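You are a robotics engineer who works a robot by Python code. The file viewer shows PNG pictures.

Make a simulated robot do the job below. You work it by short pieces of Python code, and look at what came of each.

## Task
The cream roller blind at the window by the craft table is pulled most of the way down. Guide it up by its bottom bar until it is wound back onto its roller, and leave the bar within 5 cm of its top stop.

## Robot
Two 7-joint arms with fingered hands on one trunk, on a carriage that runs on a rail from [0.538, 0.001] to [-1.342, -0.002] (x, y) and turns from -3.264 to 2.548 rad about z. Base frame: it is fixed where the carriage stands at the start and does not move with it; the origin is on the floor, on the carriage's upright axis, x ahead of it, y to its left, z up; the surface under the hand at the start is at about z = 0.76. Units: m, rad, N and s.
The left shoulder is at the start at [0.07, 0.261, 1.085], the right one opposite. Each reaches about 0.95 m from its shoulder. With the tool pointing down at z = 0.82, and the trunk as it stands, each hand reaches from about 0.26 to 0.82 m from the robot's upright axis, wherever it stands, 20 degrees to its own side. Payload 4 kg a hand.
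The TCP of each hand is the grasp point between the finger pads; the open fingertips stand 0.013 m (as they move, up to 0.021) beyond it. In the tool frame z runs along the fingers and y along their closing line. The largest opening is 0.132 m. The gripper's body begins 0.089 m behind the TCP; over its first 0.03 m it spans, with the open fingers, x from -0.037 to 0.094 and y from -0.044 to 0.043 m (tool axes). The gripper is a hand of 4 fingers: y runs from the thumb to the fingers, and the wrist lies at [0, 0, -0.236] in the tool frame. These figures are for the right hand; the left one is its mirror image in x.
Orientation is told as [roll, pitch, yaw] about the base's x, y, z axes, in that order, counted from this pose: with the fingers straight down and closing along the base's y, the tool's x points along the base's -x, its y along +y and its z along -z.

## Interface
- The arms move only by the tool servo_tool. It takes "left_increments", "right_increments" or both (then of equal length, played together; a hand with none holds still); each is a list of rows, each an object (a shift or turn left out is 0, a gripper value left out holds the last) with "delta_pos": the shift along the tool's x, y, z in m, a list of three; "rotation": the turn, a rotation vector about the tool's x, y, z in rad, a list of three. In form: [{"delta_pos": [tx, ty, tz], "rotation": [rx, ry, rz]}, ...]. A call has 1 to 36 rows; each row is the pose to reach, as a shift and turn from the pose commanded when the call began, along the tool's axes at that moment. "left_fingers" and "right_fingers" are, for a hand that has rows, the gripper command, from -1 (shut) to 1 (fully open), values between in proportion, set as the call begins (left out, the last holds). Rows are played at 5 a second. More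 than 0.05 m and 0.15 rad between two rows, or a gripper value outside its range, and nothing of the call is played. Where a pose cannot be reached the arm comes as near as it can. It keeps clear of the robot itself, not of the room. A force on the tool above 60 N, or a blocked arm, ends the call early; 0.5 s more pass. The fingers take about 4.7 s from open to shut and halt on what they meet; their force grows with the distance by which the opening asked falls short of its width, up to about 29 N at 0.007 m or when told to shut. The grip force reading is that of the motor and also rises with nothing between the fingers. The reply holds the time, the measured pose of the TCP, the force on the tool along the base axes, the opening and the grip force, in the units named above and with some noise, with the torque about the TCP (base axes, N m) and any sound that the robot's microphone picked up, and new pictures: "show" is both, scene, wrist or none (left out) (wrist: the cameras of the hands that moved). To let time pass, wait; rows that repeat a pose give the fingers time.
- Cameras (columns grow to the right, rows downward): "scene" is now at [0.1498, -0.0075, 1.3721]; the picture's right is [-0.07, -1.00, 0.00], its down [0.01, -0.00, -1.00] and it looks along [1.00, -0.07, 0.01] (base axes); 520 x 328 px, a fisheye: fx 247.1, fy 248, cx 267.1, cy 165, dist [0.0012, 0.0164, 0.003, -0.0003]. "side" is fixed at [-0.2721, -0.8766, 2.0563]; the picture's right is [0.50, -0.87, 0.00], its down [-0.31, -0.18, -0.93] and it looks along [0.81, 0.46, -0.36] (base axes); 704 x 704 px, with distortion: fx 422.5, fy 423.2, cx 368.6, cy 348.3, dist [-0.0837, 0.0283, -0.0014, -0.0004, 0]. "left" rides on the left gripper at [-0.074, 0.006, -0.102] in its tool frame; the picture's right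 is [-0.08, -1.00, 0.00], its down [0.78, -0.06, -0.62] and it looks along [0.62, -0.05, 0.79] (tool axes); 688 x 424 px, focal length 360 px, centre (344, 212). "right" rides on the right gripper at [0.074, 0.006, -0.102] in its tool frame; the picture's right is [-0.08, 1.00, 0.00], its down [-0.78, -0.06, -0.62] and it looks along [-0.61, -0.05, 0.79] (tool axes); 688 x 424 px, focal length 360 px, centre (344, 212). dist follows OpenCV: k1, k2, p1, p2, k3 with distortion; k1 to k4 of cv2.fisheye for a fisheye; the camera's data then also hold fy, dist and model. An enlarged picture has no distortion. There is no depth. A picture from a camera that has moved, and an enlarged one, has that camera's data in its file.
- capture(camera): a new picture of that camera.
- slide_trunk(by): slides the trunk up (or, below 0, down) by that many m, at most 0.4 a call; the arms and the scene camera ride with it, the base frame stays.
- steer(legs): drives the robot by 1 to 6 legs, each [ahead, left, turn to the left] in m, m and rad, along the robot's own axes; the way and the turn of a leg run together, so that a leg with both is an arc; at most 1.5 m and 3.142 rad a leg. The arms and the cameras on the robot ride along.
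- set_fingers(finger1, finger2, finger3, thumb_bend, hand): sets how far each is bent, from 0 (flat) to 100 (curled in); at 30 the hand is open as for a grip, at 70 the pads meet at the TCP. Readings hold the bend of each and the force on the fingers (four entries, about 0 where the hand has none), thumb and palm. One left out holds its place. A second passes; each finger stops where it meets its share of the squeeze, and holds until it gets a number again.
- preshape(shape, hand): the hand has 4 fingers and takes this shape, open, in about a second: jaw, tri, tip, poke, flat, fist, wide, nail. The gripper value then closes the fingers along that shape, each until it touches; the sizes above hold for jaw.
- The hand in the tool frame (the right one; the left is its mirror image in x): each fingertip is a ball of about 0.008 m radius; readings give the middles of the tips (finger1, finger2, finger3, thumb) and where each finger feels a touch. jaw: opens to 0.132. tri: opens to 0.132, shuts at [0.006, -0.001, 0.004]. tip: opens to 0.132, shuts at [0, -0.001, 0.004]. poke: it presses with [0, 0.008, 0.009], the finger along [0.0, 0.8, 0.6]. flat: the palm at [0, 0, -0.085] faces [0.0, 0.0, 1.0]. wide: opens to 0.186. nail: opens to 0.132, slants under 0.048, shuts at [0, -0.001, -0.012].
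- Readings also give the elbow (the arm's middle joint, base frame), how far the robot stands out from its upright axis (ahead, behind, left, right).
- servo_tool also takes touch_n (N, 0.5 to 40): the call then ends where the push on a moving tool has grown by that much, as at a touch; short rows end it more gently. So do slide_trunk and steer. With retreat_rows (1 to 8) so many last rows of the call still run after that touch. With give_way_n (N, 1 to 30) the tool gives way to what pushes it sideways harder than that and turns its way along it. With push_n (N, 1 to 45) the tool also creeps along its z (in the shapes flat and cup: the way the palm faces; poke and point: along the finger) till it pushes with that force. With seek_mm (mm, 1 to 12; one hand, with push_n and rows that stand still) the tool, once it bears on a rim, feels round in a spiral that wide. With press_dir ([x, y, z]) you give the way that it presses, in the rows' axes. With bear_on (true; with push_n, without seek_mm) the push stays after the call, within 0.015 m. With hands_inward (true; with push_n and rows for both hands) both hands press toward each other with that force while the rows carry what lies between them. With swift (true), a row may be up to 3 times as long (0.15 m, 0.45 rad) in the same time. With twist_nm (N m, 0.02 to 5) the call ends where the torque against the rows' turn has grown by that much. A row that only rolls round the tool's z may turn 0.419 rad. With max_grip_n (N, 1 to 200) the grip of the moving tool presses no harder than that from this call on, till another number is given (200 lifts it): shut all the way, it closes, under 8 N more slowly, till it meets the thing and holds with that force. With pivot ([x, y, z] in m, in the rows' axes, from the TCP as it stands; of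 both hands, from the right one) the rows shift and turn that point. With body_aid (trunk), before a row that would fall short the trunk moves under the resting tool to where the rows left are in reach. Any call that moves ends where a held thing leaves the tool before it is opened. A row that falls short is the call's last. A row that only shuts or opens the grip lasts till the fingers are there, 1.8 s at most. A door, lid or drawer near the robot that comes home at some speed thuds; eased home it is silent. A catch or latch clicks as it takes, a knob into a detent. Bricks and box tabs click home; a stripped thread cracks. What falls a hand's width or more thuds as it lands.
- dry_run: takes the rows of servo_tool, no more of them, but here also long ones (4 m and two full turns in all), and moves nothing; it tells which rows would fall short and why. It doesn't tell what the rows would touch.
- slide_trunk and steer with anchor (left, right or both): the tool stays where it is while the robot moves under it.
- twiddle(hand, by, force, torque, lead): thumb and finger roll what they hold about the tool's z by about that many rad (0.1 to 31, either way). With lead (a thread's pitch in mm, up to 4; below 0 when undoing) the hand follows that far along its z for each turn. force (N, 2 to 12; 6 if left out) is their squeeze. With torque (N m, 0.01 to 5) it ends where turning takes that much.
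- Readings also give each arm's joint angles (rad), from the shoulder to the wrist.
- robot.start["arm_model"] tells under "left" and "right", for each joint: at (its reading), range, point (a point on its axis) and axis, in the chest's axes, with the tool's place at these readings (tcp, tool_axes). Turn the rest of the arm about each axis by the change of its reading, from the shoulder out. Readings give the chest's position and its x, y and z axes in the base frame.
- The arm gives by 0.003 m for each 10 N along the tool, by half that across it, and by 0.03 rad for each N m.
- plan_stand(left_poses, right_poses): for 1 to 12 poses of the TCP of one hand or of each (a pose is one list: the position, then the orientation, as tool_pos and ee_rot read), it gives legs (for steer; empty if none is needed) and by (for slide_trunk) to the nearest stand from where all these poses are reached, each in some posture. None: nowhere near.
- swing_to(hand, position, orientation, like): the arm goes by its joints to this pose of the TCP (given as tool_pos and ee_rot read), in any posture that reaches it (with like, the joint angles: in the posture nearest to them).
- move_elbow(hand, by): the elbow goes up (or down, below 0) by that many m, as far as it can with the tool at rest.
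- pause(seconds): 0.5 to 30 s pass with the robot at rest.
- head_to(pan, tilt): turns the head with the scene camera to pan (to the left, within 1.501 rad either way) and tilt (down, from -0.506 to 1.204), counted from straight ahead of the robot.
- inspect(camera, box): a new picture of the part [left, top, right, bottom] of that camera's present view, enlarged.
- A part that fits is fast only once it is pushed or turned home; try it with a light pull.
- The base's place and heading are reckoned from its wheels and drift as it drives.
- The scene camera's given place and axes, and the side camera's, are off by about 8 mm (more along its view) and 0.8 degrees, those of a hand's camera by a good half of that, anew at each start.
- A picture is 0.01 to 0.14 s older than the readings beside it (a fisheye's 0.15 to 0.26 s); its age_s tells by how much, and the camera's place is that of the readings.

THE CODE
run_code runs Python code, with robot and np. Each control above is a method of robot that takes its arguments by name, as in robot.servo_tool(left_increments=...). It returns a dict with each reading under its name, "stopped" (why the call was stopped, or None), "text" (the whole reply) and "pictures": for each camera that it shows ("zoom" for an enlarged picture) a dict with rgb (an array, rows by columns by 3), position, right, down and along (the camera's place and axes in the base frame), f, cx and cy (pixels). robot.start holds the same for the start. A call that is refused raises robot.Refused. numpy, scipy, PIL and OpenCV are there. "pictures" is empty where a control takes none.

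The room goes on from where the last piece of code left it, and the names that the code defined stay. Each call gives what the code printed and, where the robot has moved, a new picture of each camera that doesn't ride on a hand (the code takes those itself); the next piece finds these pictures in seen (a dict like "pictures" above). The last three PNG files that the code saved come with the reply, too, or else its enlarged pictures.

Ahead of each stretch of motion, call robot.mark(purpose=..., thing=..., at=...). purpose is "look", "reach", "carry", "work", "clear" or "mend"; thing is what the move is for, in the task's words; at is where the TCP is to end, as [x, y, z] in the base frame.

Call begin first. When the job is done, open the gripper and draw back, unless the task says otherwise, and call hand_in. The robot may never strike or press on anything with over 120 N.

Request:
begin()

```text
The code runs in /workdir/runs/start0.
time_s: 0.0
left_tool_pos: [0.555, -0.0589, 1.1374]
left_ee_rot: [0.001, 0.003, 0.0]
left_force: [-0.1, -0.1, -0.5]
left_torque: [0.0, 0.0, 0.0]
left_finger_gap: 0.1317
left_grip_force: 0.2
left_shape: jaw
left_bend: [30.0, 30.0, 30.0, 30.0]
left_finger forces: [0.1, 0.0, 0.0, 0.1, 0.0, 0.0]
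left_fingertips: [[-0.023, 0.0742, 0.0044], [0.0005, 0.0735, 0.0049], [0.023, 0.0738, 0.0055], [0.0, -0.0756, 0.0035]]
left_joint angles: [1.951, -0.079, -1.288, 0.792, -1.459, 2.009, -0.621]
left_elbow: [0.41, 0.2024, 1.232]
right_tool_pos: [0.3636, -0.4389, 0.9883]
right_ee_rot: [-0.001, 0.001, 0.0]
right_force: [0.6, -0.2, -0.3]
right_torque: [0.01, 0.02, 0.02]
right_finger_gap: 0.1316
right_grip_force: 0.0
right_shape: jaw
right_bend: [30.0, 30.0, 30.0, 30.0]
right_finger forces: [0.1, 0.0, 0.0, 0.0, 0.1, 0.0]
right_fingertips: [[0.0223, 0.074, 0.0054], [0.0, 0.0737, 0.0047], [-0.0235, 0.0742, 0.0049], [0.0006, -0.0746, 0.0043]]
right_joint angles: [1.04, 1.461, -0.579, 2.03, -1.407, 2.011, 2.149]
right_elbow: [0.1336, -0.6336, 1.0779]
trunk travel left (down, up): [-0.562, 0.378]
robot x, y, heading: [0.003, 0.0008, -0.003]
stands out: [0.748, 1.553, 0.323, 0.702]
chest position: [-0.0005, 0.0004, 1.0847]
chest axes: [[1.0, 0.0, 0.0], [0.0, 1.0, 0.0], [0.0, 0.0, 1.0]]
head pan, tilt: [-0.075, -0.012]
at 0 s; pictures: scene, side
```

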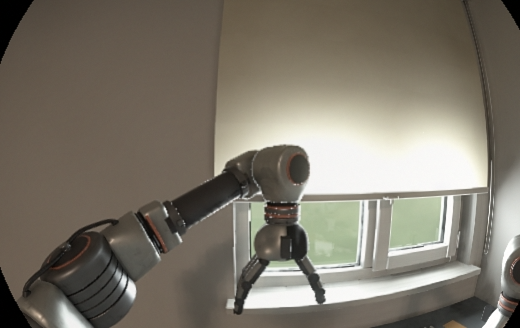

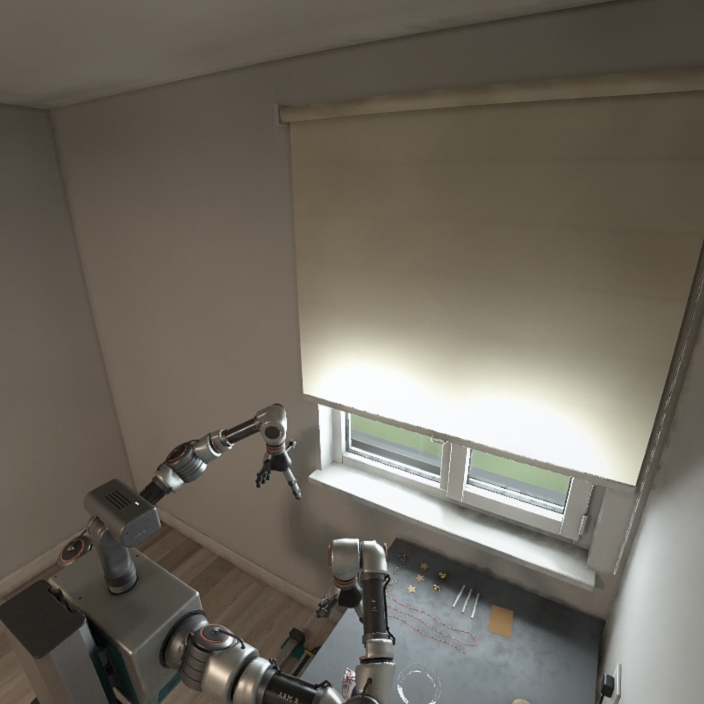

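```python
from PIL import Image
print(robot.start.keys())
print(robot.start['arm_model'])
for k,v in robot.start['pictures'].items():
    print(k,{a:b for a,b in v.items() if a!='rgb'})
def sv(p,name): Image.fromarray(p['rgb']).save(name)
z1=robot.inspect(camera='side',box=[280,360,500,520]); sv(z1['pictures']['zoom'],'a.png')
z2=robot.inspect(camera='side',box=[484,400,704,620]); sv(z2['pictures']['zoom'],'b.png')
z3=robot.inspect(camera='scene',box=[320,150,500,270]); sv(z3['pictures']['zoom'],'c.png')
print(z1['text'])
```

```text
dict_keys(['stopped', 'text', 'time_s', 'left_tool_pos', 'left_ee_rot', 'left_force', 'left_torque', 'left_finger_gap', 'left_grip_force', 'left_shape', 'left_bend', 'left_finger forces', 'left_fingertips', 'left_joint angles', 'left_elbow', 'right_tool_pos', 'right_ee_rot', 'right_force', 'right_torque', 'right_finger_gap', 'right_grip_force', 'right_shape', 'right_bend', 'right_finger forces', 'right_fingertips', 'right_joint angles', 'right_elbow', 'trunk travel left (down, up)', 'robot x, y, heading', 'stands out', 'chest position', 'chest axes', 'head pan, tilt', 'pictures', 'arm_model'])
{'left': {'at': [1.95093, -0.07871, -1.2877, 0.79186, -1.45892, 2.0094, -0.62081], 'range': [[-1.15192, 2.96706], [-0.40143, 2.56563], [-2.56563, 2.56563], [0.03491, 2.51327], [-2.86234, 2.86234], [-2.00713, 2.00713], [-3.00197, 3.00197]], 'point': [[0.07, 0.1879, 0.0], [0.07, 0.261, 0.0], [0.1735, 0.2522, 0.0414], [0.4095, 0.2017, 0.1451], [0.4896, 0.1432, 0.1931], [0.5553, -0.0599, 0.2885], [0.5553, -0.0599, 0.2335]], 'axis': [[0.0, -1.0, 0.0], [-0.3711, 0.0, 0.9286], [-0.9257, 0.0786, -0.37], [0.336, -0.2784, -0.8998], [-0.5267, 0.7365, -0.4245], [0.8135, 0.5816, -0.0003], [0.0004, 0.0, 1.0]], 'slides': [False, False, False, False, False, False, False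], 'tcp': [0.5552, -0.0599, 0.0522], 'tool_axes': [[-1.0, 0.0, 0.0004], [0.0, 1.0, 0.0], [-0.0004, 0.0, -1.0]]}, 'right': {'at': [1.04039, 1.46154, -0.57875, 2.02999, -1.40604, 2.00992, 2.14798], 'range': [[-1.15192, 2.96706], [-0.40143, 2.56563], [-2.56563, 2.56563], [0.03491, 2.51327], [-2.86234, 2.86234], [-2.00713, 2.00713], [-3.00197, 3.00197]], 'point': [[0.07, -0.1879, 0.0], [0.07, -0.261, 0.0], [0.0805, -0.3722, -0.0062], [0.133, -0.6295, -0.0066], [0.2282, -0.6044, 0.043], [0.3633, -0.4391, 0.1386], [0.3633, -0.4392, 0.0836]], 'axis': [[0.0, -1.0, 0.0], [-0.5058, 0.0, -0.8626], [0.0941, -0.994, -0.0552], [-0.4411, -0.0913, 0.8928], [0.7584, 0.494, 0.4252], [-0.5458, 0.8379, -0.0001], [0.0001, -0.0001, -1.0]], 'slides': [False, False, False, False, False, False, False], 'tcp': [0.3633, -0.4392, -0.0978], 'tool_axes': [[-1.0, -0.0001, -0.0001], [-0.0001, 1.0, -0.0001], [0.0001, -0.0001, -1.0]]}}
scene {'position': array([ 0.1498, -0.0075,  1.3721]), 'right': array([-0.0749, -0.9972,  0.    ]), 'down': array([ 1.210e-02, -9.000e-04, -9.999e-01]), 'along': array([ 0.9971, -0.0749,  0.0121]), 'f': 247.1, 'cx': 267.1, 'cy': 165.0, 'fy': 248.0, 'dist': array([ 0.0012,  0.0164,  0.003 , -0.0003]), 'model': 'fisheye', 'age_s': 0.18}
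right {'position': array([ 0.2887, -0.4347,  1.0893]), 'right': array([ 0.075 ,  0.9972, -0.0013]), 'down': array([ 0.7855, -0.0583,  0.6161]), 'along': array([ 0.6143, -0.0473, -0.7877]), 'f': 360.4, 'cx': 344.0, 'cy': 212.0, 'age_s': 0.038}
left {'position': array([ 0.6277, -0.0543,  1.2392]), 'right': array([ 7.850e-02, -9.969e-01,  9.000e-04]), 'down': array([-0.7839, -0.0611,  0.6179]), 'along': array([-0.616 , -0.0493, -0.7862]), 'f': 360.4, 'cx': 344.0, 'cy': 212.0, 'age_s': 0.022}
side {'position': array([-0.2721, -0.8766,  2.0563]), 'right': array([ 0.4969, -0.8678,  0.    ]), 'down': array([-0.3142, -0.1799, -0.9322]), 'along': array([ 0.809 ,  0.4632, -0.362 ]), 'f': 422.5, 'cx': 368.6, 'cy': 348.3, 'fy': 423.2, 'dist': array([-0.0837,  0.0283, -0.0014, -0.0004,  0.    ]), 'model': 'radial', 'age_s': 0.088}
3.13 times; it has an f, cx and cy of its own
at 0 s; pictures: a.png, b.png, c.png
```

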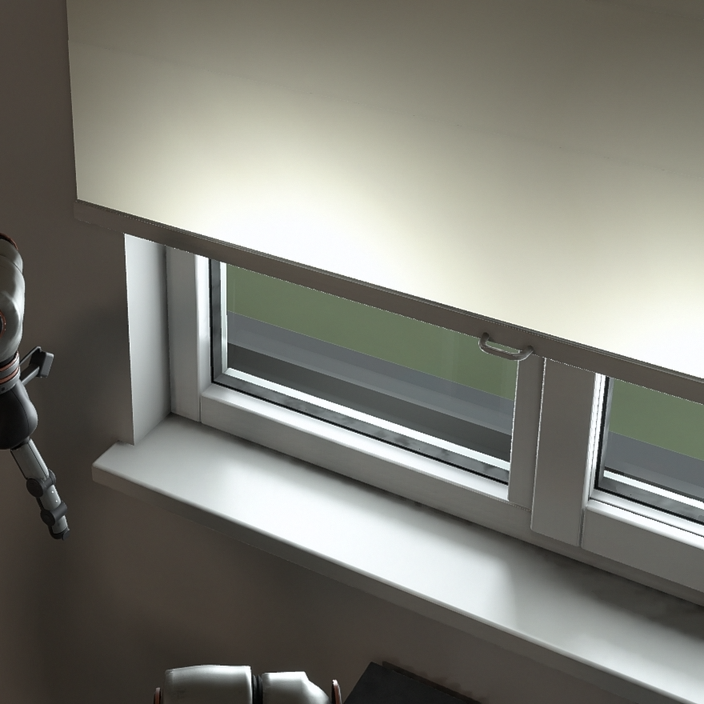

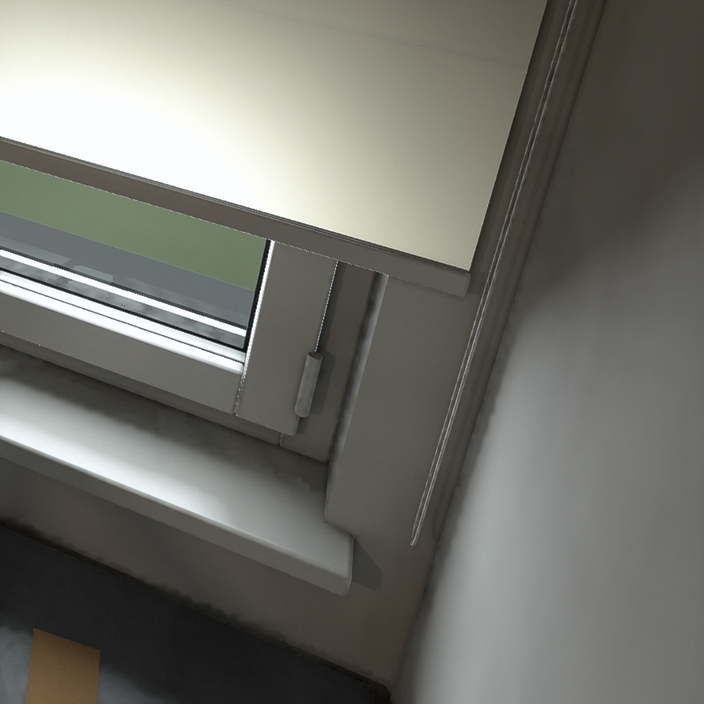

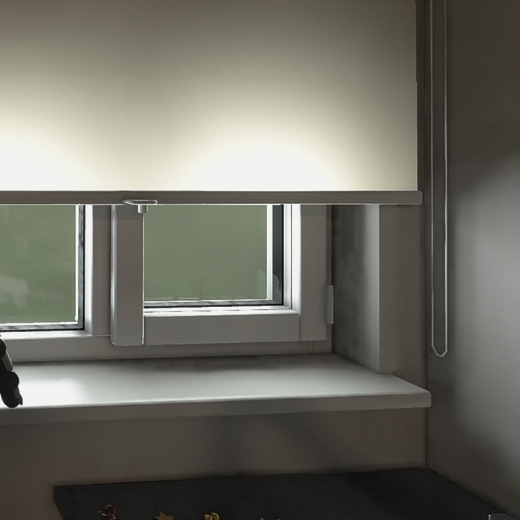

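```python
z1=robot.inspect(camera='side',box=[408,405,468,465]); sv(z1['pictures']['zoom'],'a.png')
z2=robot.inspect(camera='side',box=[260,80,380,200]); sv(z2['pictures']['zoom'],'b.png')
z3=robot.inspect(camera='scene',box=[365,180,415,215]); sv(z3['pictures']['zoom'],'c.png')
for z in (z1,z2,z3):
    print({a:b for a,b in z['pictures']['zoom'].items() if a!='rgb'}, z['pictures']['zoom']['rgb'].shape)
```

```text
{'position': array([-0.2721, -0.8766,  2.0563]), 'right': array([ 0.4969, -0.8678,  0.    ]), 'down': array([-0.3142, -0.1799, -0.9322]), 'along': array([ 0.809 ,  0.4632, -0.362 ]), 'f': 4857.1, 'cx': -453.3, 'cy': -652.7, 'age_s': 0.088} (704, 704, 3)
{'position': array([-0.2721, -0.8766,  2.0563]), 'right': array([ 0.4969, -0.8678,  0.    ]), 'down': array([-0.3142, -0.1799, -0.9322]), 'along': array([ 0.809 ,  0.4632, -0.362 ]), 'f': 2336.5, 'cx': 629.5, 'cy': 1529.5, 'age_s': 0.088} (704, 704, 3)
{'position': array([ 0.1498, -0.0075,  1.3721]), 'right': array([-0.0749, -0.9972,  0.    ]), 'down': array([ 1.210e-02, -9.000e-04, -9.999e-01]), 'along': array([ 0.9971, -0.0749,  0.0121]), 'f': 1914.1, 'cx': -801.4, 'cy': -23.9, 'age_s': 0.18} (520, 520, 3)
at 0 s; pictures: a.png, b.png, c.png
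```

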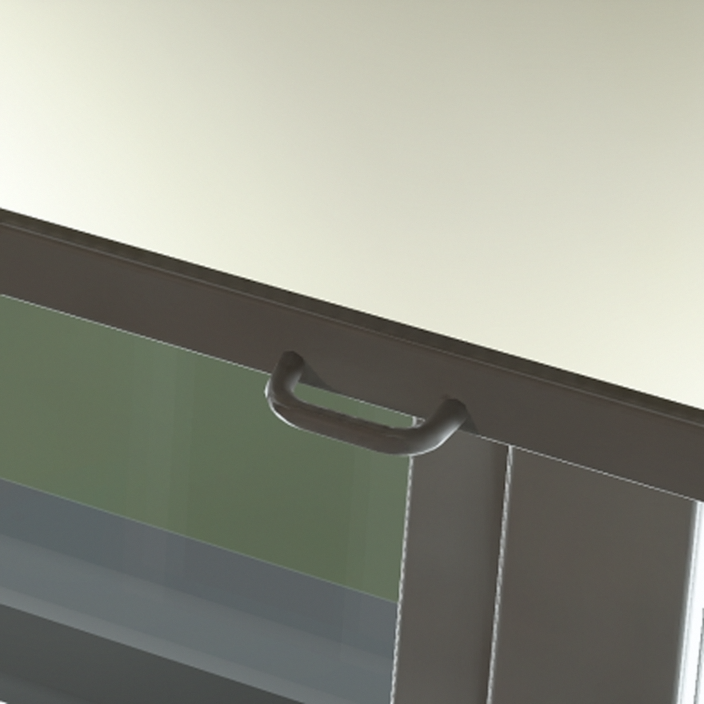

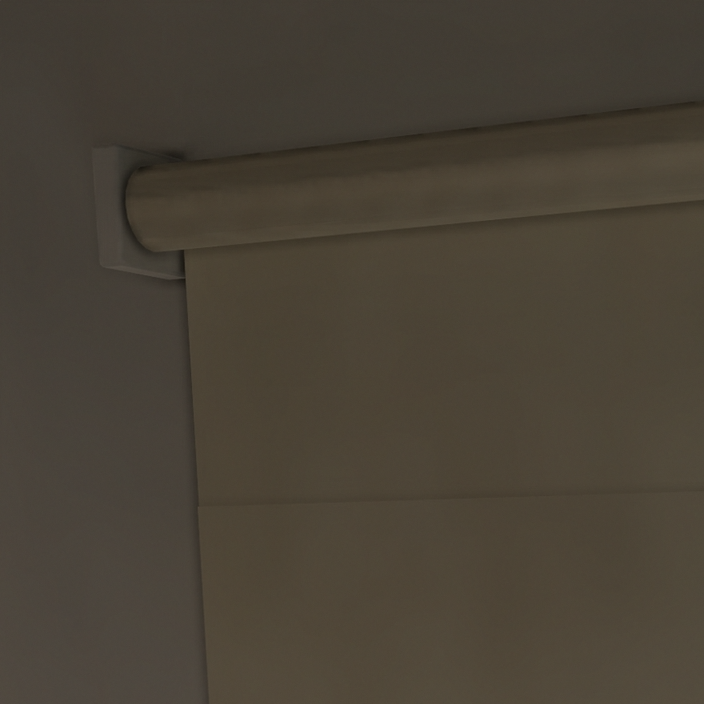

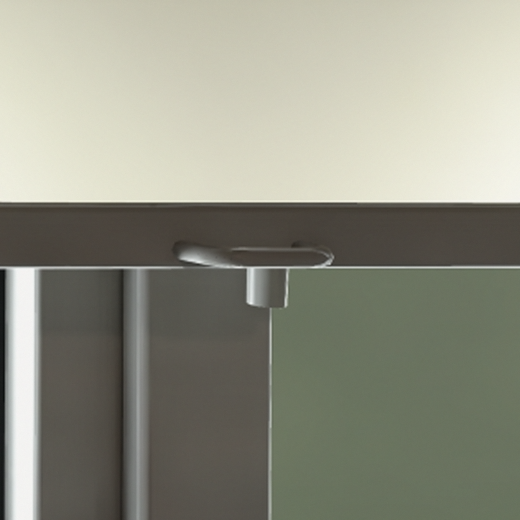

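```python
import cv2
def ray(p,u,v):
    fy=p.get('fy',p['f'])
    if 'dist' in p and p.get('model') is not None:
        K=np.array([[p['f'],0,p['cx']],[0,fy,p['cy']],[0,0,1.]])
        pt=np.array([[[u,v]]],float)
        if p['model']=='fisheye': x,y=cv2.fisheye.undistortPoints(pt,K,np.array(p['dist'],float))[0,0]
        else: x,y=cv2.undistortPoints(pt,K,np.array(p['dist'],float))[0,0]
    else:
        x,y=(u-p['cx'])/p['f'],(v-p['cy'])/fy
    d=x*np.array(p['right'])+y*np.array(p['down'])+np.array(p['along'])
    return np.array(p['position'],float),d/np.linalg.norm(d)
def tri(*rs):
    A=np.zeros((3,3));b=np.zeros(3)
    for o,d in rs:
        M=np.eye(3)-np.outer(d,d);A+=M;b+=M@o
    X=np.linalg.solve(A,b)
    return X,[float(np.linalg.norm(np.cross(X-o,d))) for o,d in rs]
def onx(r,x):
    o,d=r; return o+d*(x-o[0])/d[0]
def onz(r,z):
    o,d=r; return o+d*(z-o[2])/d[2]
np.set_printoptions(precision=4,suppress=True)
S1,S2,C3=z1['pictures']['zoom'],z2['pictures']['zoom'],z3['pictures']['zoom']
print('footL',tri(ray(S1,291,362),ray(C3,185,250)))
print('footR',tri(ray(S1,455,410),ray(C3,303,248)))
print('front mid',tri(ray(S1,338,427),ray(C3,275,257)))
sd,sc=robot.start['pictures']['side'],robot.start['pictures']['scene']
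print('bar L',tri(ray(sd,303.5,395),ray(sc,214,196)))
print('bar R',tri(ray(sd,636,487),ray(sc,487,189)))
print('sill L',tri(ray(sd,308.5,476),ray(sc,225,303)))
print('sill R',tri(ray(sd,596,586),ray(sc,480,269)))
z4=robot.inspect(camera='scene',box=[200,170,260,220]); sv(z4['pictures']['zoom'],'a.png')
z5=robot.inspect(camera='scene',box=[450,165,510,215]); sv(z5['pictures']['zoom'],'b.png')
z6=robot.inspect(camera='side',box=[250,490,704,704]); sv(z6['pictures']['zoom'],'c.png')
```

```text
footL (array([ 0.8883, -0.4617,  1.2698]), [0.001776986126209744, 0.0017769861262097208])
footR (array([ 0.8885, -0.5117,  1.27  ]), [0.0019289215556746047, 0.0019289215556746106])
front mid (array([ 0.8656, -0.4849,  1.2693]), [0.002431473076057218, 0.0024314730760568834])
bar L (array([0.8956, 0.0941, 1.2823]), [0.006356020683580283, 0.006356020683580213])
bar R (array([ 0.9043, -1.0722,  1.2749]), [0.0028243711695560246, 0.002824371169556106])
sill L (array([0.8651, 0.0689, 0.927 ]), [0.012853967249677734, 0.012853967249677894])
sill R (array([ 0.8701, -1.0437,  0.905 ]), [2.2832148023848947e-05, 2.2832148023827324e-05])
at 0 s; pictures: a.png, b.png, c.png
```

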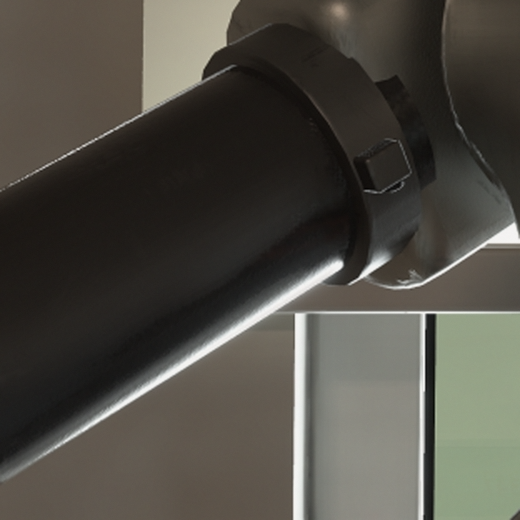

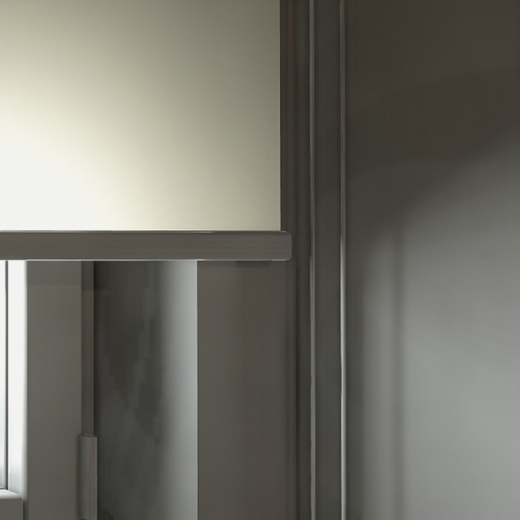

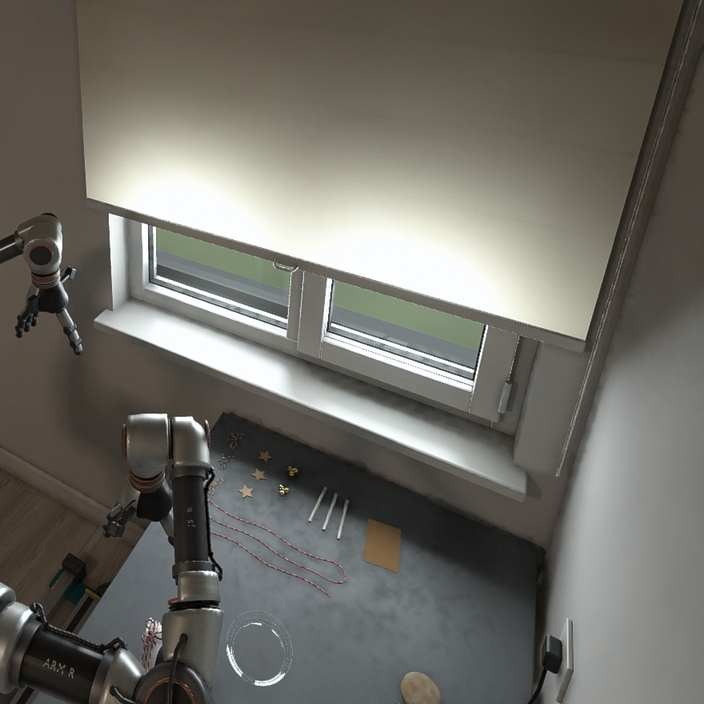

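```python
for x in (0.885,0.895,0.905):
    print(x,'fabric top-left',onx(ray(S2,185,250),x),'edge lower',onx(ray(S2,208,700),x),'seam',onx(ray(S2,198,507),x))
for x in (0.86,0.875,0.89):
    print(x,'roller top',onx(ray(S2,140,167),x),'bot',onx(ray(S2,155,252),x), 'right: top',onx(ray(S2,700,102),x),'bot',onx(ray(S2,700,200),x))
print('bar top',onx(ray(C3,250,205),0.889),'bar bottom',onx(ray(C3,250,267),0.889))
print('bar top side',onx(ray(S1,350,320),0.889),'back',onx(ray(S1,350,308),0.895),'bar bottom',onx(ray(S1,350,398),0.889))
print('roller by full',onx(ray(sd,500,87),0.875),onx(ray(sd,500,104),0.875),onx(ray(sd,690,67),0.875),onx(ray(sd,690,91),0.875))
Z6=z6['pictures']['zoom']
print('table corner', onz(ray(Z6,225,412),0.76), onz(ray(Z6,540,547),0.76), onz(ray(Z6,95,610),0.76))
z4=robot.inspect(camera='side',box=[400,40,704,200]); sv(z4['pictures']['zoom'],'a.png')
z5=robot.inspect(camera='side',box=[0,380,360,704]); sv(z5['pictures']['zoom'],'b.png')
sv(robot.capture(camera='right')['pictures']['right'],'c.png')
```

```text
0.885 fabric top-left [0.885  0.072  2.2501] edge lower [0.885  0.0754 2.0131] seam [0.885  0.074  2.1185]
0.895 fabric top-left [0.895  0.0802 2.2518] edge lower [0.895  0.0836 2.0127] seam [0.895  0.0822 2.119 ]
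0.905 fabric top-left [0.905  0.0884 2.2535] edge lower [0.905  0.0918 2.0123] seam [0.905  0.0904 2.1196]
0.86 roller top [0.86   0.0793 2.2878] bot [0.86   0.0727 2.2463] right: top [ 0.86   -0.2671  2.2876] bot [ 0.86   -0.2677  2.2465]
0.875 roller top [0.875  0.092  2.2909] bot [0.875  0.0853 2.2488] right: top [ 0.875  -0.2591  2.2906] bot [ 0.875  -0.2596  2.249 ]
0.89 roller top [0.89   0.1047 2.2939] bot [0.89   0.0978 2.2514] right: top [ 0.89   -0.251   2.2937] bot [ 0.89   -0.2515  2.2515]
bar top [ 0.889  -0.4883  1.2891] bar bottom [ 0.889  -0.4882  1.2642]
bar top side [ 0.889  -0.479   1.2871] back [ 0.895  -0.4767  1.2871] bar bottom [ 0.889  -0.4806  1.2613]
roller by full [ 0.875  -0.5838  2.2849] [ 0.875  -0.5872  2.2476] [ 0.875  -0.9656  2.2918] [ 0.875  -0.9748  2.2488]
table corner [ 0.8822 -0.3486  0.76  ] [ 0.8865 -1.0912  0.76  ] [ 0.317  -0.3447  0.76  ]
at 0 s; pictures: a.png, b.png, c.png
```

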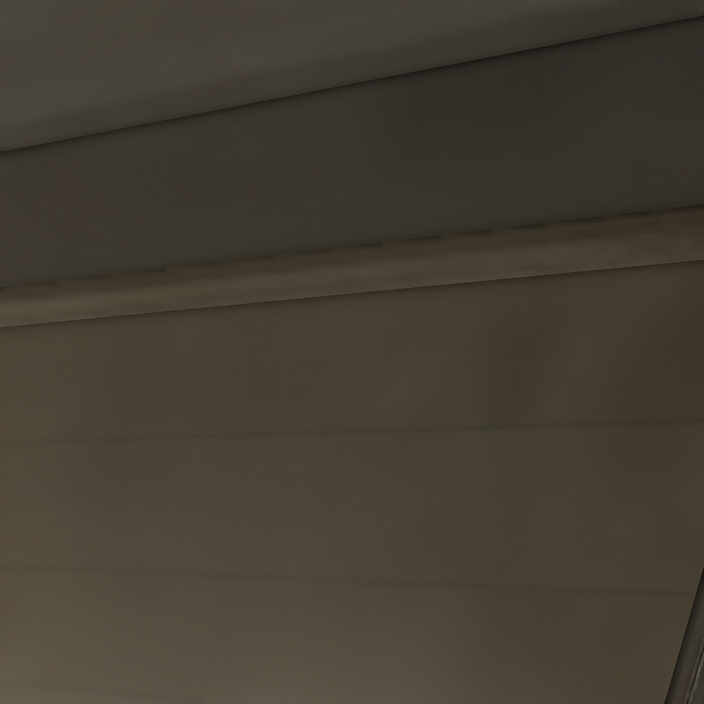

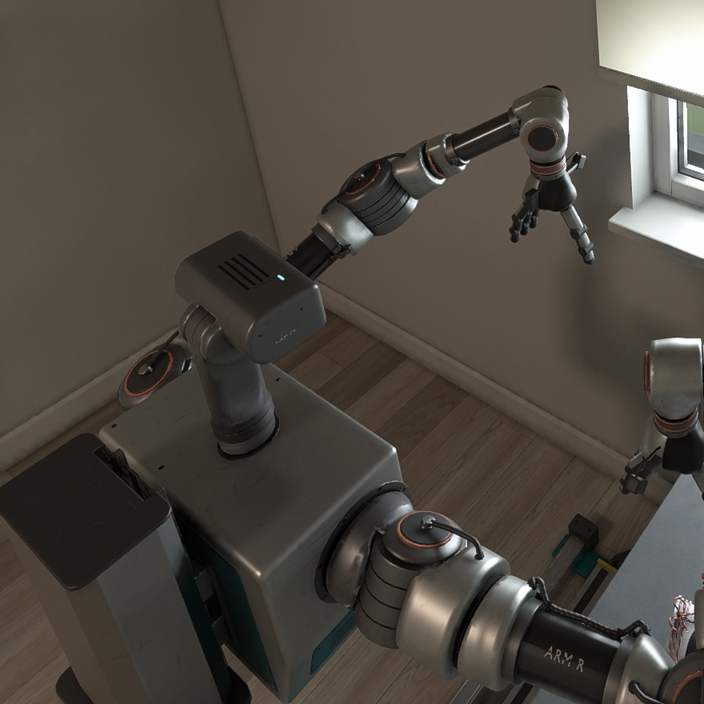

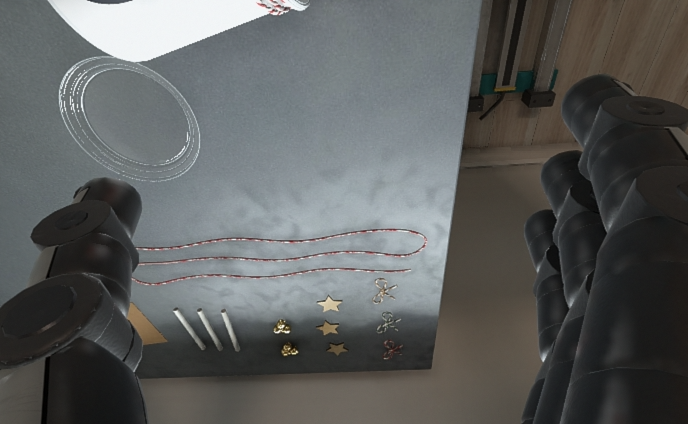

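```python
from scipy.spatial.transform import Rotation as Rot, Slerp
from scipy.optimize import least_squares
AM=robot.start['arm_model']
R0=np.diag([-1.,1,-1])
def R_of(rpy): return Rot.from_euler('xyz',rpy).as_matrix()@R0
def rpy_of(R): return Rot.from_matrix(R@R0.T).as_euler('xyz')
def fk(side,q):
    m=AM[side]; R=np.eye(3); t=np.zeros(3); pts=[]
    for i in range(7):
        a=np.array(m['axis'][i]);a/=np.linalg.norm(a);p=np.array(m['point'][i])
        pts.append(R@p+t)
        Ri=Rot.from_rotvec(a*(q[i]-m['at'][i])).as_matrix()
        t=t+R@(p-Ri@p);R=R@Ri
    return R@np.array(m['tcp'])+t,R@np.array(m['tool_axes']).T,np.array(pts)
def ik(side,p,R,q0,w=0.01):
    lo,hi=np.array(AM[side]['range']).T
    def f(q):
        P,Rq,_=fk(side,q)
        return np.r_[(P-p)*10,Rot.from_matrix(Rq@R.T).as_rotvec()*3,w*(q-q0)]
    s=least_squares(f,np.clip(q0,lo+1e-3,hi-1e-3),bounds=(lo,hi))
    return s.x,np.linalg.norm(s.fun[:3])/10,np.linalg.norm(s.fun[3:6])/3
def Rg(pitch,fingers_up=True,yaw=0):
    z=np.array([np.cos(pitch),0,np.sin(pitch)]);y=np.array([-np.sin(pitch),0,np.cos(pitch)])*(1 if fingers_up else -1)
    return Rot.from_euler('z',yaw).as_matrix()@np.c_[np.cross(y,z),y,z]
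H=np.array([0.866,-0.486,1.27])
for fu in (True,False):
  for pd in (25,35,45):
    R=Rg(np.radians(pd),fu)
    for zs in ([2.22],[1.65,2.22]):
        r=robot.plan_stand(right_poses=[[H[0],H[1],z]+list(map(float,rpy_of(R))) for z in zs])
        print(fu,pd,zs,{k:v for k,v in r.items() if k not in('pictures','text')})
print(r['text'])
z=robot.inspect(camera='side',box=[290,590,460,704]); sv(z['pictures']['zoom'],'a.png')
sv(robot.capture(camera='left')['pictures']['left'],'b.png')
```

```text
True 25 [2.22] {'stopped': None, 'legs': None, 'by': None}
True 25 [1.65, 2.22] {'stopped': None, 'legs': None, 'by': None}
True 35 [2.22] {'stopped': None, 'legs': None, 'by': None}
True 35 [1.65, 2.22] {'stopped': None, 'legs': None, 'by': None}
True 45 [2.22] {'stopped': None, 'legs': None, 'by': None}
True 45 [1.65, 2.22] {'stopped': None, 'legs': None, 'by': None}
False 25 [2.22] {'stopped': None, 'legs': None, 'by': None}
False 25 [1.65, 2.22] {'stopped': None, 'legs': None, 'by': None}
False 35 [2.22] {'stopped': None, 'legs': None, 'by': None}
False 35 [1.65, 2.22] {'stopped': None, 'legs': None, 'by': None}
False 45 [2.22] {'stopped': None, 'legs': None, 'by': None}
False 45 [1.65, 2.22] {'stopped': None, 'legs': None, 'by': None}
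legs: None
by: None
at 0 s; pictures: scene, side, a.png, b.png
```

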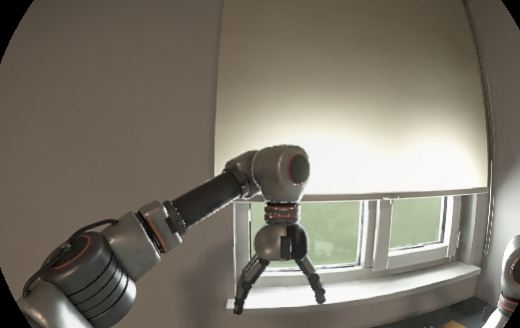

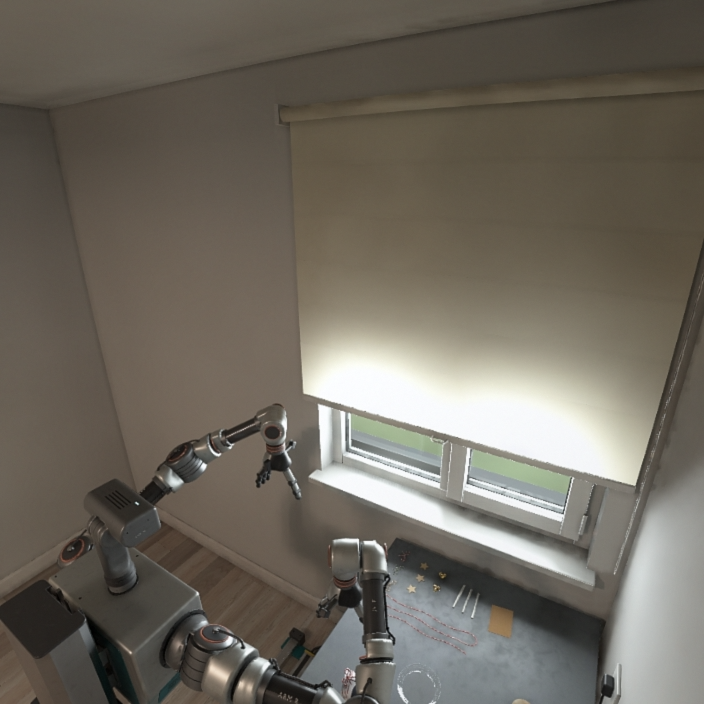

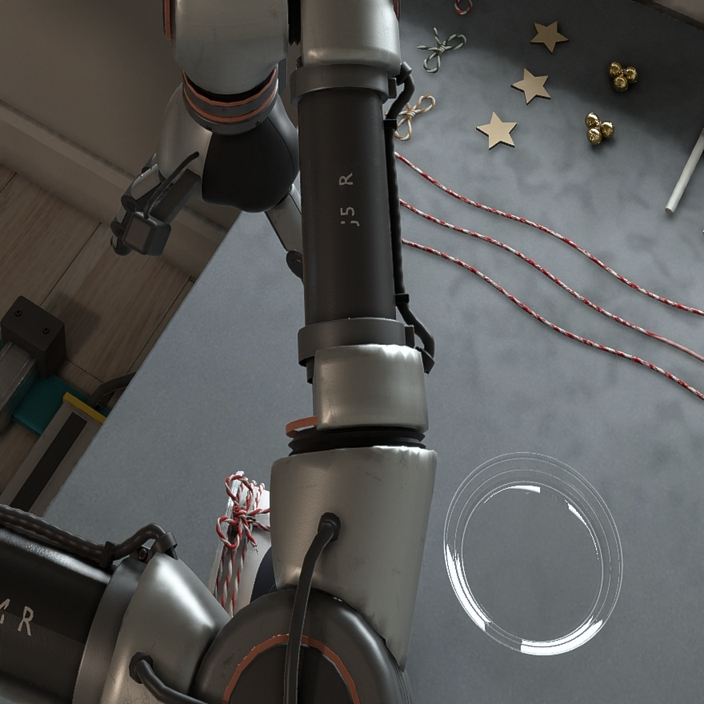

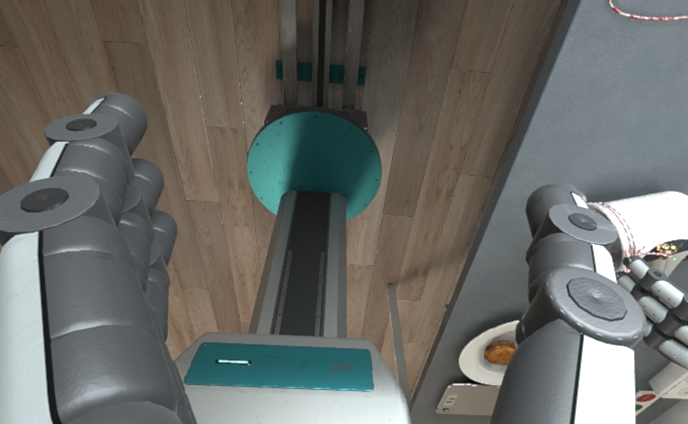

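```python
Z=z['pictures']['zoom']; PR=robot.start['pictures']['right']; PL=robot.start['pictures']['left']
print('package top',tri(ray(Z,240,515),ray(PR,283,5)),tri(ray(Z,240,515),ray(PL,612,222)))
print('glass dish',tri(ray(Z,533,553),ray(PR,129,118)))
for fu in (True,False):
  for pd in (35,55):
    R=Rg(np.radians(pd),fu)
    for zz in (1.27,1.8,2.0,2.1,2.15,2.2):
        r=robot.plan_stand(right_poses=[[H[0],H[1],zz]+list(map(float,rpy_of(R)))])
        print(fu,pd,zz,r['legs'],r['by'])
r=robot.dry_run(right_increments=[{'delta_pos':[0,0,-0.1]},{'delta_pos':[0,0,-0.9]}]); print(r)
z=robot.inspect(camera='left',box=[488,150,688,424]); sv(z['pictures']['zoom'],'a.png')
z=robot.inspect(camera='right',box=[20,0,340,190]); sv(z['pictures']['zoom'],'b.png')
```

```text
package top (array([ 0.3216, -0.4771,  0.8018]), [0.00605937089817191, 0.006059370898171593]) (array([ 0.3101, -0.4825,  0.821 ]), [0.0036795834414626756, 0.0036795834414625806])
glass dish (array([ 0.4125, -0.6479,  0.7668]), [0.0003375449979609328, 0.0003375449979608618])
True 35 1.27 [[0.0735, 0.0001, 0.0]] 0.0
True 35 1.8 [[0.1506, 0.0002, 0.0]] 0.3
True 35 2.0 [[0.3735, 0.0006, 0.0]] 0.3
True 35 2.1 [[0.5235, 0.0008, 0.0]] 0.3
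True 35 2.15 [[0.5235, 0.0008, 0.0]] 0.3
True 35 2.2 None None
True 55 1.27 [[0.1485, 0.0002, 0.0]] 0.0
True 55 1.8 [[0.2235, 0.0003, 0.0]] 0.3
True 55 2.0 [[0.3735, 0.0006, 0.0]] 0.3
True 55 2.1 [[0.535, 0.0008, 0.0]] 0.3
True 55 2.15 [[0.535, 0.0008, 0.0]] 0.3
True 55 2.2 [[0.535, 0.0008, 0.0]] 0.3
False 35 1.27 [[0.0735, 0.0001, 0.0]] 0.0
False 35 1.8 [[0.1506, 0.0002, 0.0]] 0.3
False 35 2.0 [[0.3735, 0.0006, 0.0]] 0.3
False 35 2.1 [[0.5235, 0.0008, 0.0]] 0.3
False 35 2.15 [[0.5235, 0.0008, 0.0]] 0.3
False 35 2.2 None None
False 55 1.27 [[0.1485, 0.0002, 0.0]] 0.0
False 55 1.8 [[0.2235, 0.0003, 0.0]] 0.3
False 55 2.0 [[0.3735, 0.0006, 0.0]] 0.3
False 55 2.1 [[0.535, 0.0008, 0.0]] 0.3
False 55 2.15 [[0.535, 0.0008, 0.0]] 0.3
False 55 2.2 [[0.535, 0.0008, 0.0]] 0.3
{'stopped': None, 'text': 'right hand would fall short: row 2 (row 2: joint 1, 6 at its end (1 is at the shoulder); short by 0.741 m and 0.0 rad; no clear posture reaches the last pose from here; with body_aid the robot looks for a place from which the rows are in reach)\nright fingertips at the last pose, as now bent (base frame): [[0.34, -0.365, 1.882], [0.363, -0.365, 1.882], [0.386, -0.365, 1.882], [0.363, -0.514, 1.883]]', 'right hand would fall short': 'row 2 (row 2: joint 1, 6 at its end (1 is at the shoulder); short by 0.741 m and 0.0 rad; no clear posture reaches the last pose from here; with body_aid the robot looks for a place from which the rows are in reach)', 'right fingertips at the last pose, as now bent (base frame)': [[0.34, -0.365, 1.882], [0.363, -0.365, 1.882], [0.386, -0.365, 1.882], [0.363, -0.514, 1.883]], 'pictures': {}}
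at 0 s; pictures: scene, side, a.png, b.png
```

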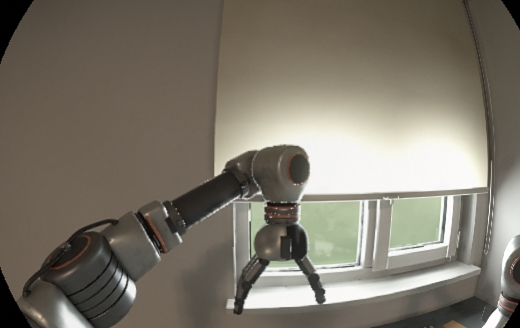

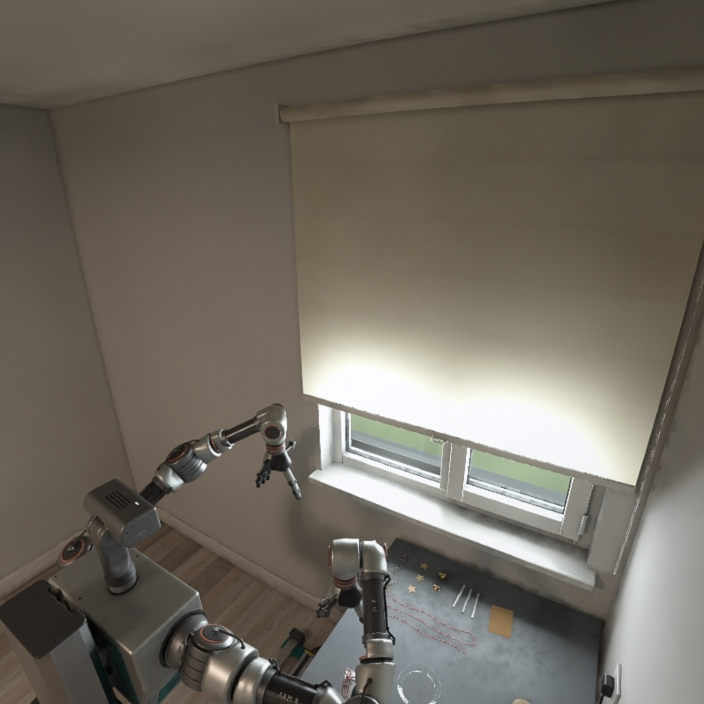

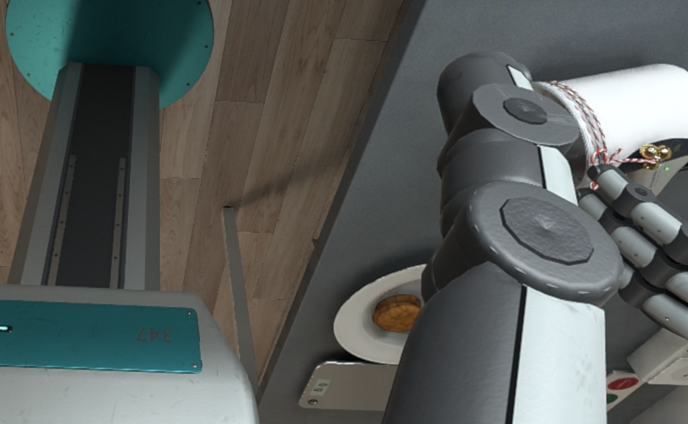

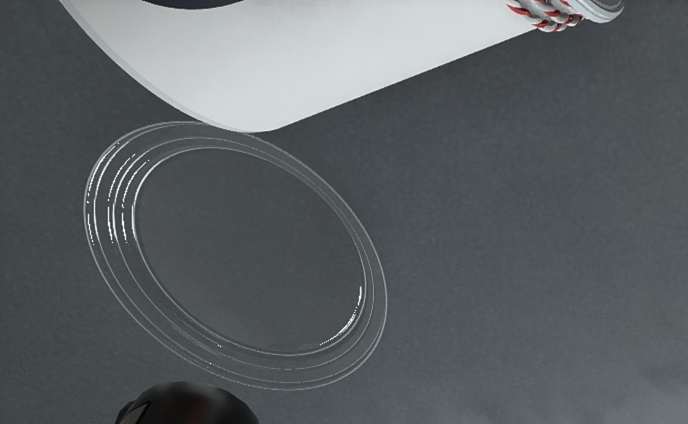

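```python
q0=np.array(AM['right']['at'])
def path(p0,Ra,p1,Rb,n):
    sl=Slerp([0,1],Rot.from_matrix([Ra,Rb]))
    return [(p0+(p1-p0)*s,sl(s).as_matrix()) for s in np.linspace(0,1,n+1)[1:]]
pS=np.array(robot.start['right_tool_pos'])
for fu in (True,False):
  for pd,cx in ((35,0.44),(40,0.41),(45,0.39)):
    R=Rg(np.radians(pd),fu)
    pre=H+np.array([-0.10,0,-0.05])
    q=q0.copy(); ch=np.array([0,0,1.085]); mz=9
    for p,Rr in path(pS,R0,pre-[cx,0,0],R,25):
        q,e,er=ik('right',p-ch,Rr,q); mz=min(mz,fk('right',q)[2][3][2]+1.085)
    print('== fingers up',fu,pd,cx,'min elbow z',round(mz,3))
    ch=np.array([cx,0,1.085])
    print(' pre',q.round(2),round(e,4),fk('right',q)[2][3]+ch)
    for p,Rr in path(pre,R,H,R,5): q,e,er=ik('right',p-ch,Rr,q)
    print(' grasp',q.round(2),round(e,4),fk('right',q)[2][3]+ch)
    ch=np.array([cx,0,1.46])
    for i,zz in enumerate(np.linspace(1.645,2.24,25)):
        q,e,er=ik('right',np.array([H[0],H[1],zz])-ch,R,q)
        if i%6==0 and i: print('  ',round(zz,2),q.round(2),round(e,4),fk('right',q)[2][3]+ch)
```

```text
== fingers up True 35 0.44 min elbow z 0.861
 pre [ 2.41  2.54 -1.98  2.51 -0.9  -0.02  2.14] 0.0 [ 0.3249 -0.4964  0.8611]
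 grasp [ 2.3   2.07 -2.03  2.38 -0.81 -0.4   2.11] 0.0 [ 0.4047 -0.6014  0.9716]
   1.79 [ 2.01  1.8  -1.41  2.33 -0.03 -0.53  1.63] 0.0 [ 0.4579 -0.6308  1.4406]
   1.94 [ 2.16  1.44 -1.13  2.1   0.62 -0.77  1.04] 0.0 [ 0.5666 -0.6266  1.514 ]
   2.09 [ 2.44  1.06 -1.12  1.63  0.86 -0.9   0.68] 0.0 [ 0.6334 -0.5724  1.6263]
   2.24 [ 2.74  0.57 -1.16  0.76  1.1  -0.84  0.19] 0.0 [ 0.6278 -0.439   1.767 ]
== fingers up True 40 0.41 min elbow z 0.82
 pre [ 2.65  2.52 -2.26  2.51 -0.64 -0.1   1.66] 0.0 [ 0.3602 -0.4964  0.8203]
 grasp [ 2.91  2.17 -2.54  2.32 -0.67 -0.34  1.71] 0.0 [ 0.4609 -0.5778  0.8873]
   1.79 [ 2.87  1.76 -2.28  2.25 -0.21 -0.54  1.63] 0.0 [ 0.4874 -0.6316  1.4108]
   1.94 [ 2.97  1.43 -2.17  2.    0.2  -0.55  1.48] 0.0 [ 0.5111 -0.626   1.5348]
   2.09 [ 2.97  1.09 -2.04  1.6   0.61 -0.47  1.23] 0.0 [ 0.5281 -0.5792  1.6504]
   2.24 [ 2.93  0.63 -1.92  0.84  1.46 -0.43  0.43] 0.0 [ 0.5585 -0.4557  1.7694]
== fingers up True 45 0.39 min elbow z 0.791
 pre [ 2.85  2.57 -2.36  2.41 -0.94 -0.01  1.87] 0.0009 [ 0.3941 -0.4824  0.791 ]
 grasp [ 2.89  2.08 -2.57  2.18 -1.2  -0.39  2.29] 0.0 [ 0.4448 -0.5952  0.918 ]
   1.79 [ 2.84  1.7  -2.35  2.13 -0.61 -0.52  2.02] 0.0 [ 0.4733 -0.6333  1.4279]
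   1.94 [ 2.95  1.39 -2.26  1.9  -0.19 -0.48  1.86] 0.0 [ 0.4965 -0.6236  1.5435]
   2.09 [ 2.97  1.07 -2.19  1.5   0.16 -0.34  1.7 ] 0.0 [ 0.5128 -0.5756  1.655 ]
   2.24 [ 2.97  0.6  -2.27  0.86  1.29 -0.15  0.85] 0.0 [ 0.5355 -0.4528  1.772 ]
== fingers up False 35 0.44 min elbow z 0.799
 pre [ 2.57  2.57 -1.86  2.46 -1.45  0.23 -0.37] 0.0 [ 0.358  -0.4891  0.8307]
 grasp [ 2.97  2.26 -2.06  2.35 -2.18  0.46  0.33] 0.0 [ 0.4871 -0.5654  0.8691]
   1.79 [ 2.97  1.79 -1.87  2.17 -2.23  0.63  0.69] 0.0 [ 0.51   -0.6309  1.4056]
   1.94 [ 2.97  1.43 -1.78  1.79 -2.04  0.66  0.61] 0.0 [ 0.5307 -0.6256  1.5402]
   2.09 [ 2.95  1.08 -1.72  1.26 -1.74  0.64  0.3 ] 0.0 [ 0.5536 -0.5749  1.6585]
   2.24 [ 2.85  0.51 -1.48  0.21 -1.31  0.74 -0.45] 0.0 [ 0.6044 -0.4167  1.7866]
== fingers up False 40 0.41 min elbow z 0.792
 pre [ 2.48  2.46 -1.88  2.43 -1.99  0.02  0.18] 0.0 [ 0.3229 -0.5201  0.866 ]
 grasp [ 2.97  2.21 -2.17  2.34 -2.57  0.34  0.67] 0.0 [ 0.4627 -0.5759  0.8842]
   1.79 [ 2.97  1.76 -1.99  2.18 -2.55  0.53  0.96] 0.0 [ 0.4852 -0.6323  1.4164]
   1.94 [ 2.97  1.41 -1.87  1.8  -2.27  0.53  0.83] 0.0 [ 0.5048 -0.624   1.5461]
   2.09 [ 2.95  1.07 -1.84  1.27 -1.82  0.45  0.42] 0.0 [ 0.5272 -0.5733  1.6601]
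   2.24 [ 2.78  0.55 -1.51  0.3  -1.21  0.58 -0.48] 0.0 [ 0.5968 -0.4301  1.7723]
== fingers up False 45 0.39 min elbow z 0.792
 pre [ 2.65  2.46 -2.01  2.41 -2.25  0.01  0.35] 0.0 [ 0.3445 -0.5184  0.8396]
 grasp [ 2.97  2.19 -2.23  2.33 -2.86  0.26  0.94] 0.0075 [ 0.4451 -0.5795  0.8897]
   1.79 [ 2.97  1.73 -2.07  2.19 -2.86  0.5   1.25] 0.0027 [ 0.4691 -0.6332  1.4256]
   1.94 [ 2.97  1.39 -1.95  1.83 -2.6   0.48  1.15] 0.0 [ 0.4882 -0.622   1.5531]
   2.09 [ 2.97  1.05 -1.94  1.28 -2.03  0.32  0.66] 0.0 [ 0.5076 -0.57    1.6651]
   2.24 [ 2.71  0.58 -1.5   0.35 -1.12  0.44 -0.55] 0.0 [ 0.596  -0.4377  1.7601]
at 0 s; pictures: none, as the robot has not moved
```

```python
lo,hi=np.array(AM['right']['range']).T
rng=np.random.default_rng(0)
def ik_e(p,R,qi,ez,we=3):
    def f(q):
        P,Rq,pts=fk('right',q)
        return np.r_[(P-p)*10,Rot.from_matrix(Rq@R.T).as_rotvec()*3,we*(pts[3][2]-ez)]
    s=least_squares(f,np.clip(qi,lo+1e-3,hi-1e-3),bounds=(lo,hi),max_nfev=60)
    return s.x,np.linalg.norm(s.fun)
import time;t=time.time()
for fu in (True,False):
  for pd,cx in ((40,0.41),):
    R=Rg(np.radians(pd),fu); pre=H-0.06*R[:,2]; ch=np.array([cx,0,1.085])
    for ez in (-0.07,):
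        sols=[]
        for k in range(25):
            q,e=ik_e(pre-ch,R,lo+(hi-lo)*rng.random(7) if k else q0,ez)
            if e<1e-3 and not any(np.abs(q-s).max()<0.05 for s in sols): sols.append(q)
        for s in sols:
            print('==',fu,pd,cx,ez,s.round(2),'elbow',fk('right',s)[2][3]+ch,'dq',np.abs(s-q0).max().round(2),'margin',np.minimum(s-lo,hi-s).min().round(2))
            q=s.copy()
            for p,Rr in path(pre,R,H,R,3): q,e,er=ik('right',p-ch,Rr,q)
            ch2=np.array([cx,0,1.46])
            for i,zz in enumerate(np.linspace(1.645,2.24,25)):
                q,e,er=ik('right',np.array([H[0],H[1],zz])-ch2,R,q)
                if i%8==0: print('     ',round(zz,2),q.round(2),round(e,4),fk('right',q)[2][3]+ch2)
print(time.time()-t)
```

```text
== True 40 0.41 -0.07 [ 1.95  2.1  -1.89  2.34 -1.35 -0.6   2.68] elbow [ 0.3326 -0.5974  1.015 ] dq 2.61 margin 0.18
      1.64 [ 1.95  1.92 -1.84  2.26 -1.15 -0.63  2.53] 0.0 [ 0.3912 -0.6214  1.4151]
      1.84 [ 1.92  1.64 -1.3   2.17 -0.15 -0.53  1.72] 0.0 [ 0.4797 -0.6348  1.4688]
      2.04 [ 2.32  1.19 -1.22  1.77  0.6  -0.7   0.96] 0.0 [ 0.5938 -0.5965  1.5796]
      2.24 [ 2.69  0.61 -1.28  0.81  1.1  -0.66  0.28] 0.0 [ 0.6117 -0.4503  1.7543]
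== True 40 0.41 -0.07 [ 1.39 -0.16  1.61  2.37 -2.13  1.98  2.07] elbow [ 0.8463 -0.2335  1.015 ] dq 2.19 margin 0.02
      1.64 [ 1.43 -0.23  1.5   2.29 -2.28  1.85  1.98] 0.0 [ 0.8465 -0.2061  1.4106]
      1.84 [ 1.75 -0.15  1.12  2.12 -2.74  1.73  2.13] 0.0 [ 0.8442 -0.2325  1.5395]
      2.04 [ 1.97  0.11  0.69  1.6  -2.86  1.43  2.45] 0.0 [ 0.8105 -0.3226  1.6237]
      2.24 [ 2.56  0.35  0.34  0.45 -2.86  0.87  2.52] 0.0 [ 0.6468 -0.3969  1.7658]
== False 40 0.41 -0.07 [ 1.95  2.1  -1.89  2.34 -1.35 -0.6  -0.46] elbow [ 0.3326 -0.5974  1.015 ] dq 2.61 margin 0.18
      1.64 [ 1.95  1.92 -1.84  2.26 -1.15 -0.63 -0.62] 0.0 [ 0.3912 -0.6214  1.4151]
      1.84 [ 1.92  1.64 -1.3   2.17 -0.15 -0.53 -1.42] 0.0 [ 0.4797 -0.6348  1.4688]
      2.04 [ 2.32  1.19 -1.22  1.77  0.6  -0.7  -2.19] 0.0 [ 0.5938 -0.5965  1.5796]
      2.24 [ 2.69  0.61 -1.28  0.81  1.1  -0.66 -2.86] 0.0 [ 0.6117 -0.4503  1.7543]
== False 40 0.41 -0.07 [ 1.39 -0.16  1.61  2.37 -2.13  1.98 -1.07] elbow [ 0.8463 -0.2335  1.015 ] dq 3.22 margin 0.02
      1.64 [ 1.43 -0.23  1.5   2.29 -2.28  1.85 -1.16] 0.0 [ 0.8465 -0.2061  1.4106]
      1.84 [ 1.75 -0.15  1.12  2.12 -2.74  1.73 -1.02] 0.0 [ 0.8442 -0.2325  1.5395]
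      2.04 [ 1.97  0.11  0.69  1.6  -2.86  1.43 -0.69] 0.0 [ 0.8105 -0.3226  1.6237]
      2.24 [ 2.56  0.35  0.34  0.45 -2.86  0.87 -0.62] 0.0 [ 0.6468 -0.3969  1.7658]
4.521058559417725
at 0 s; pictures: none, as the robot has not moved
```

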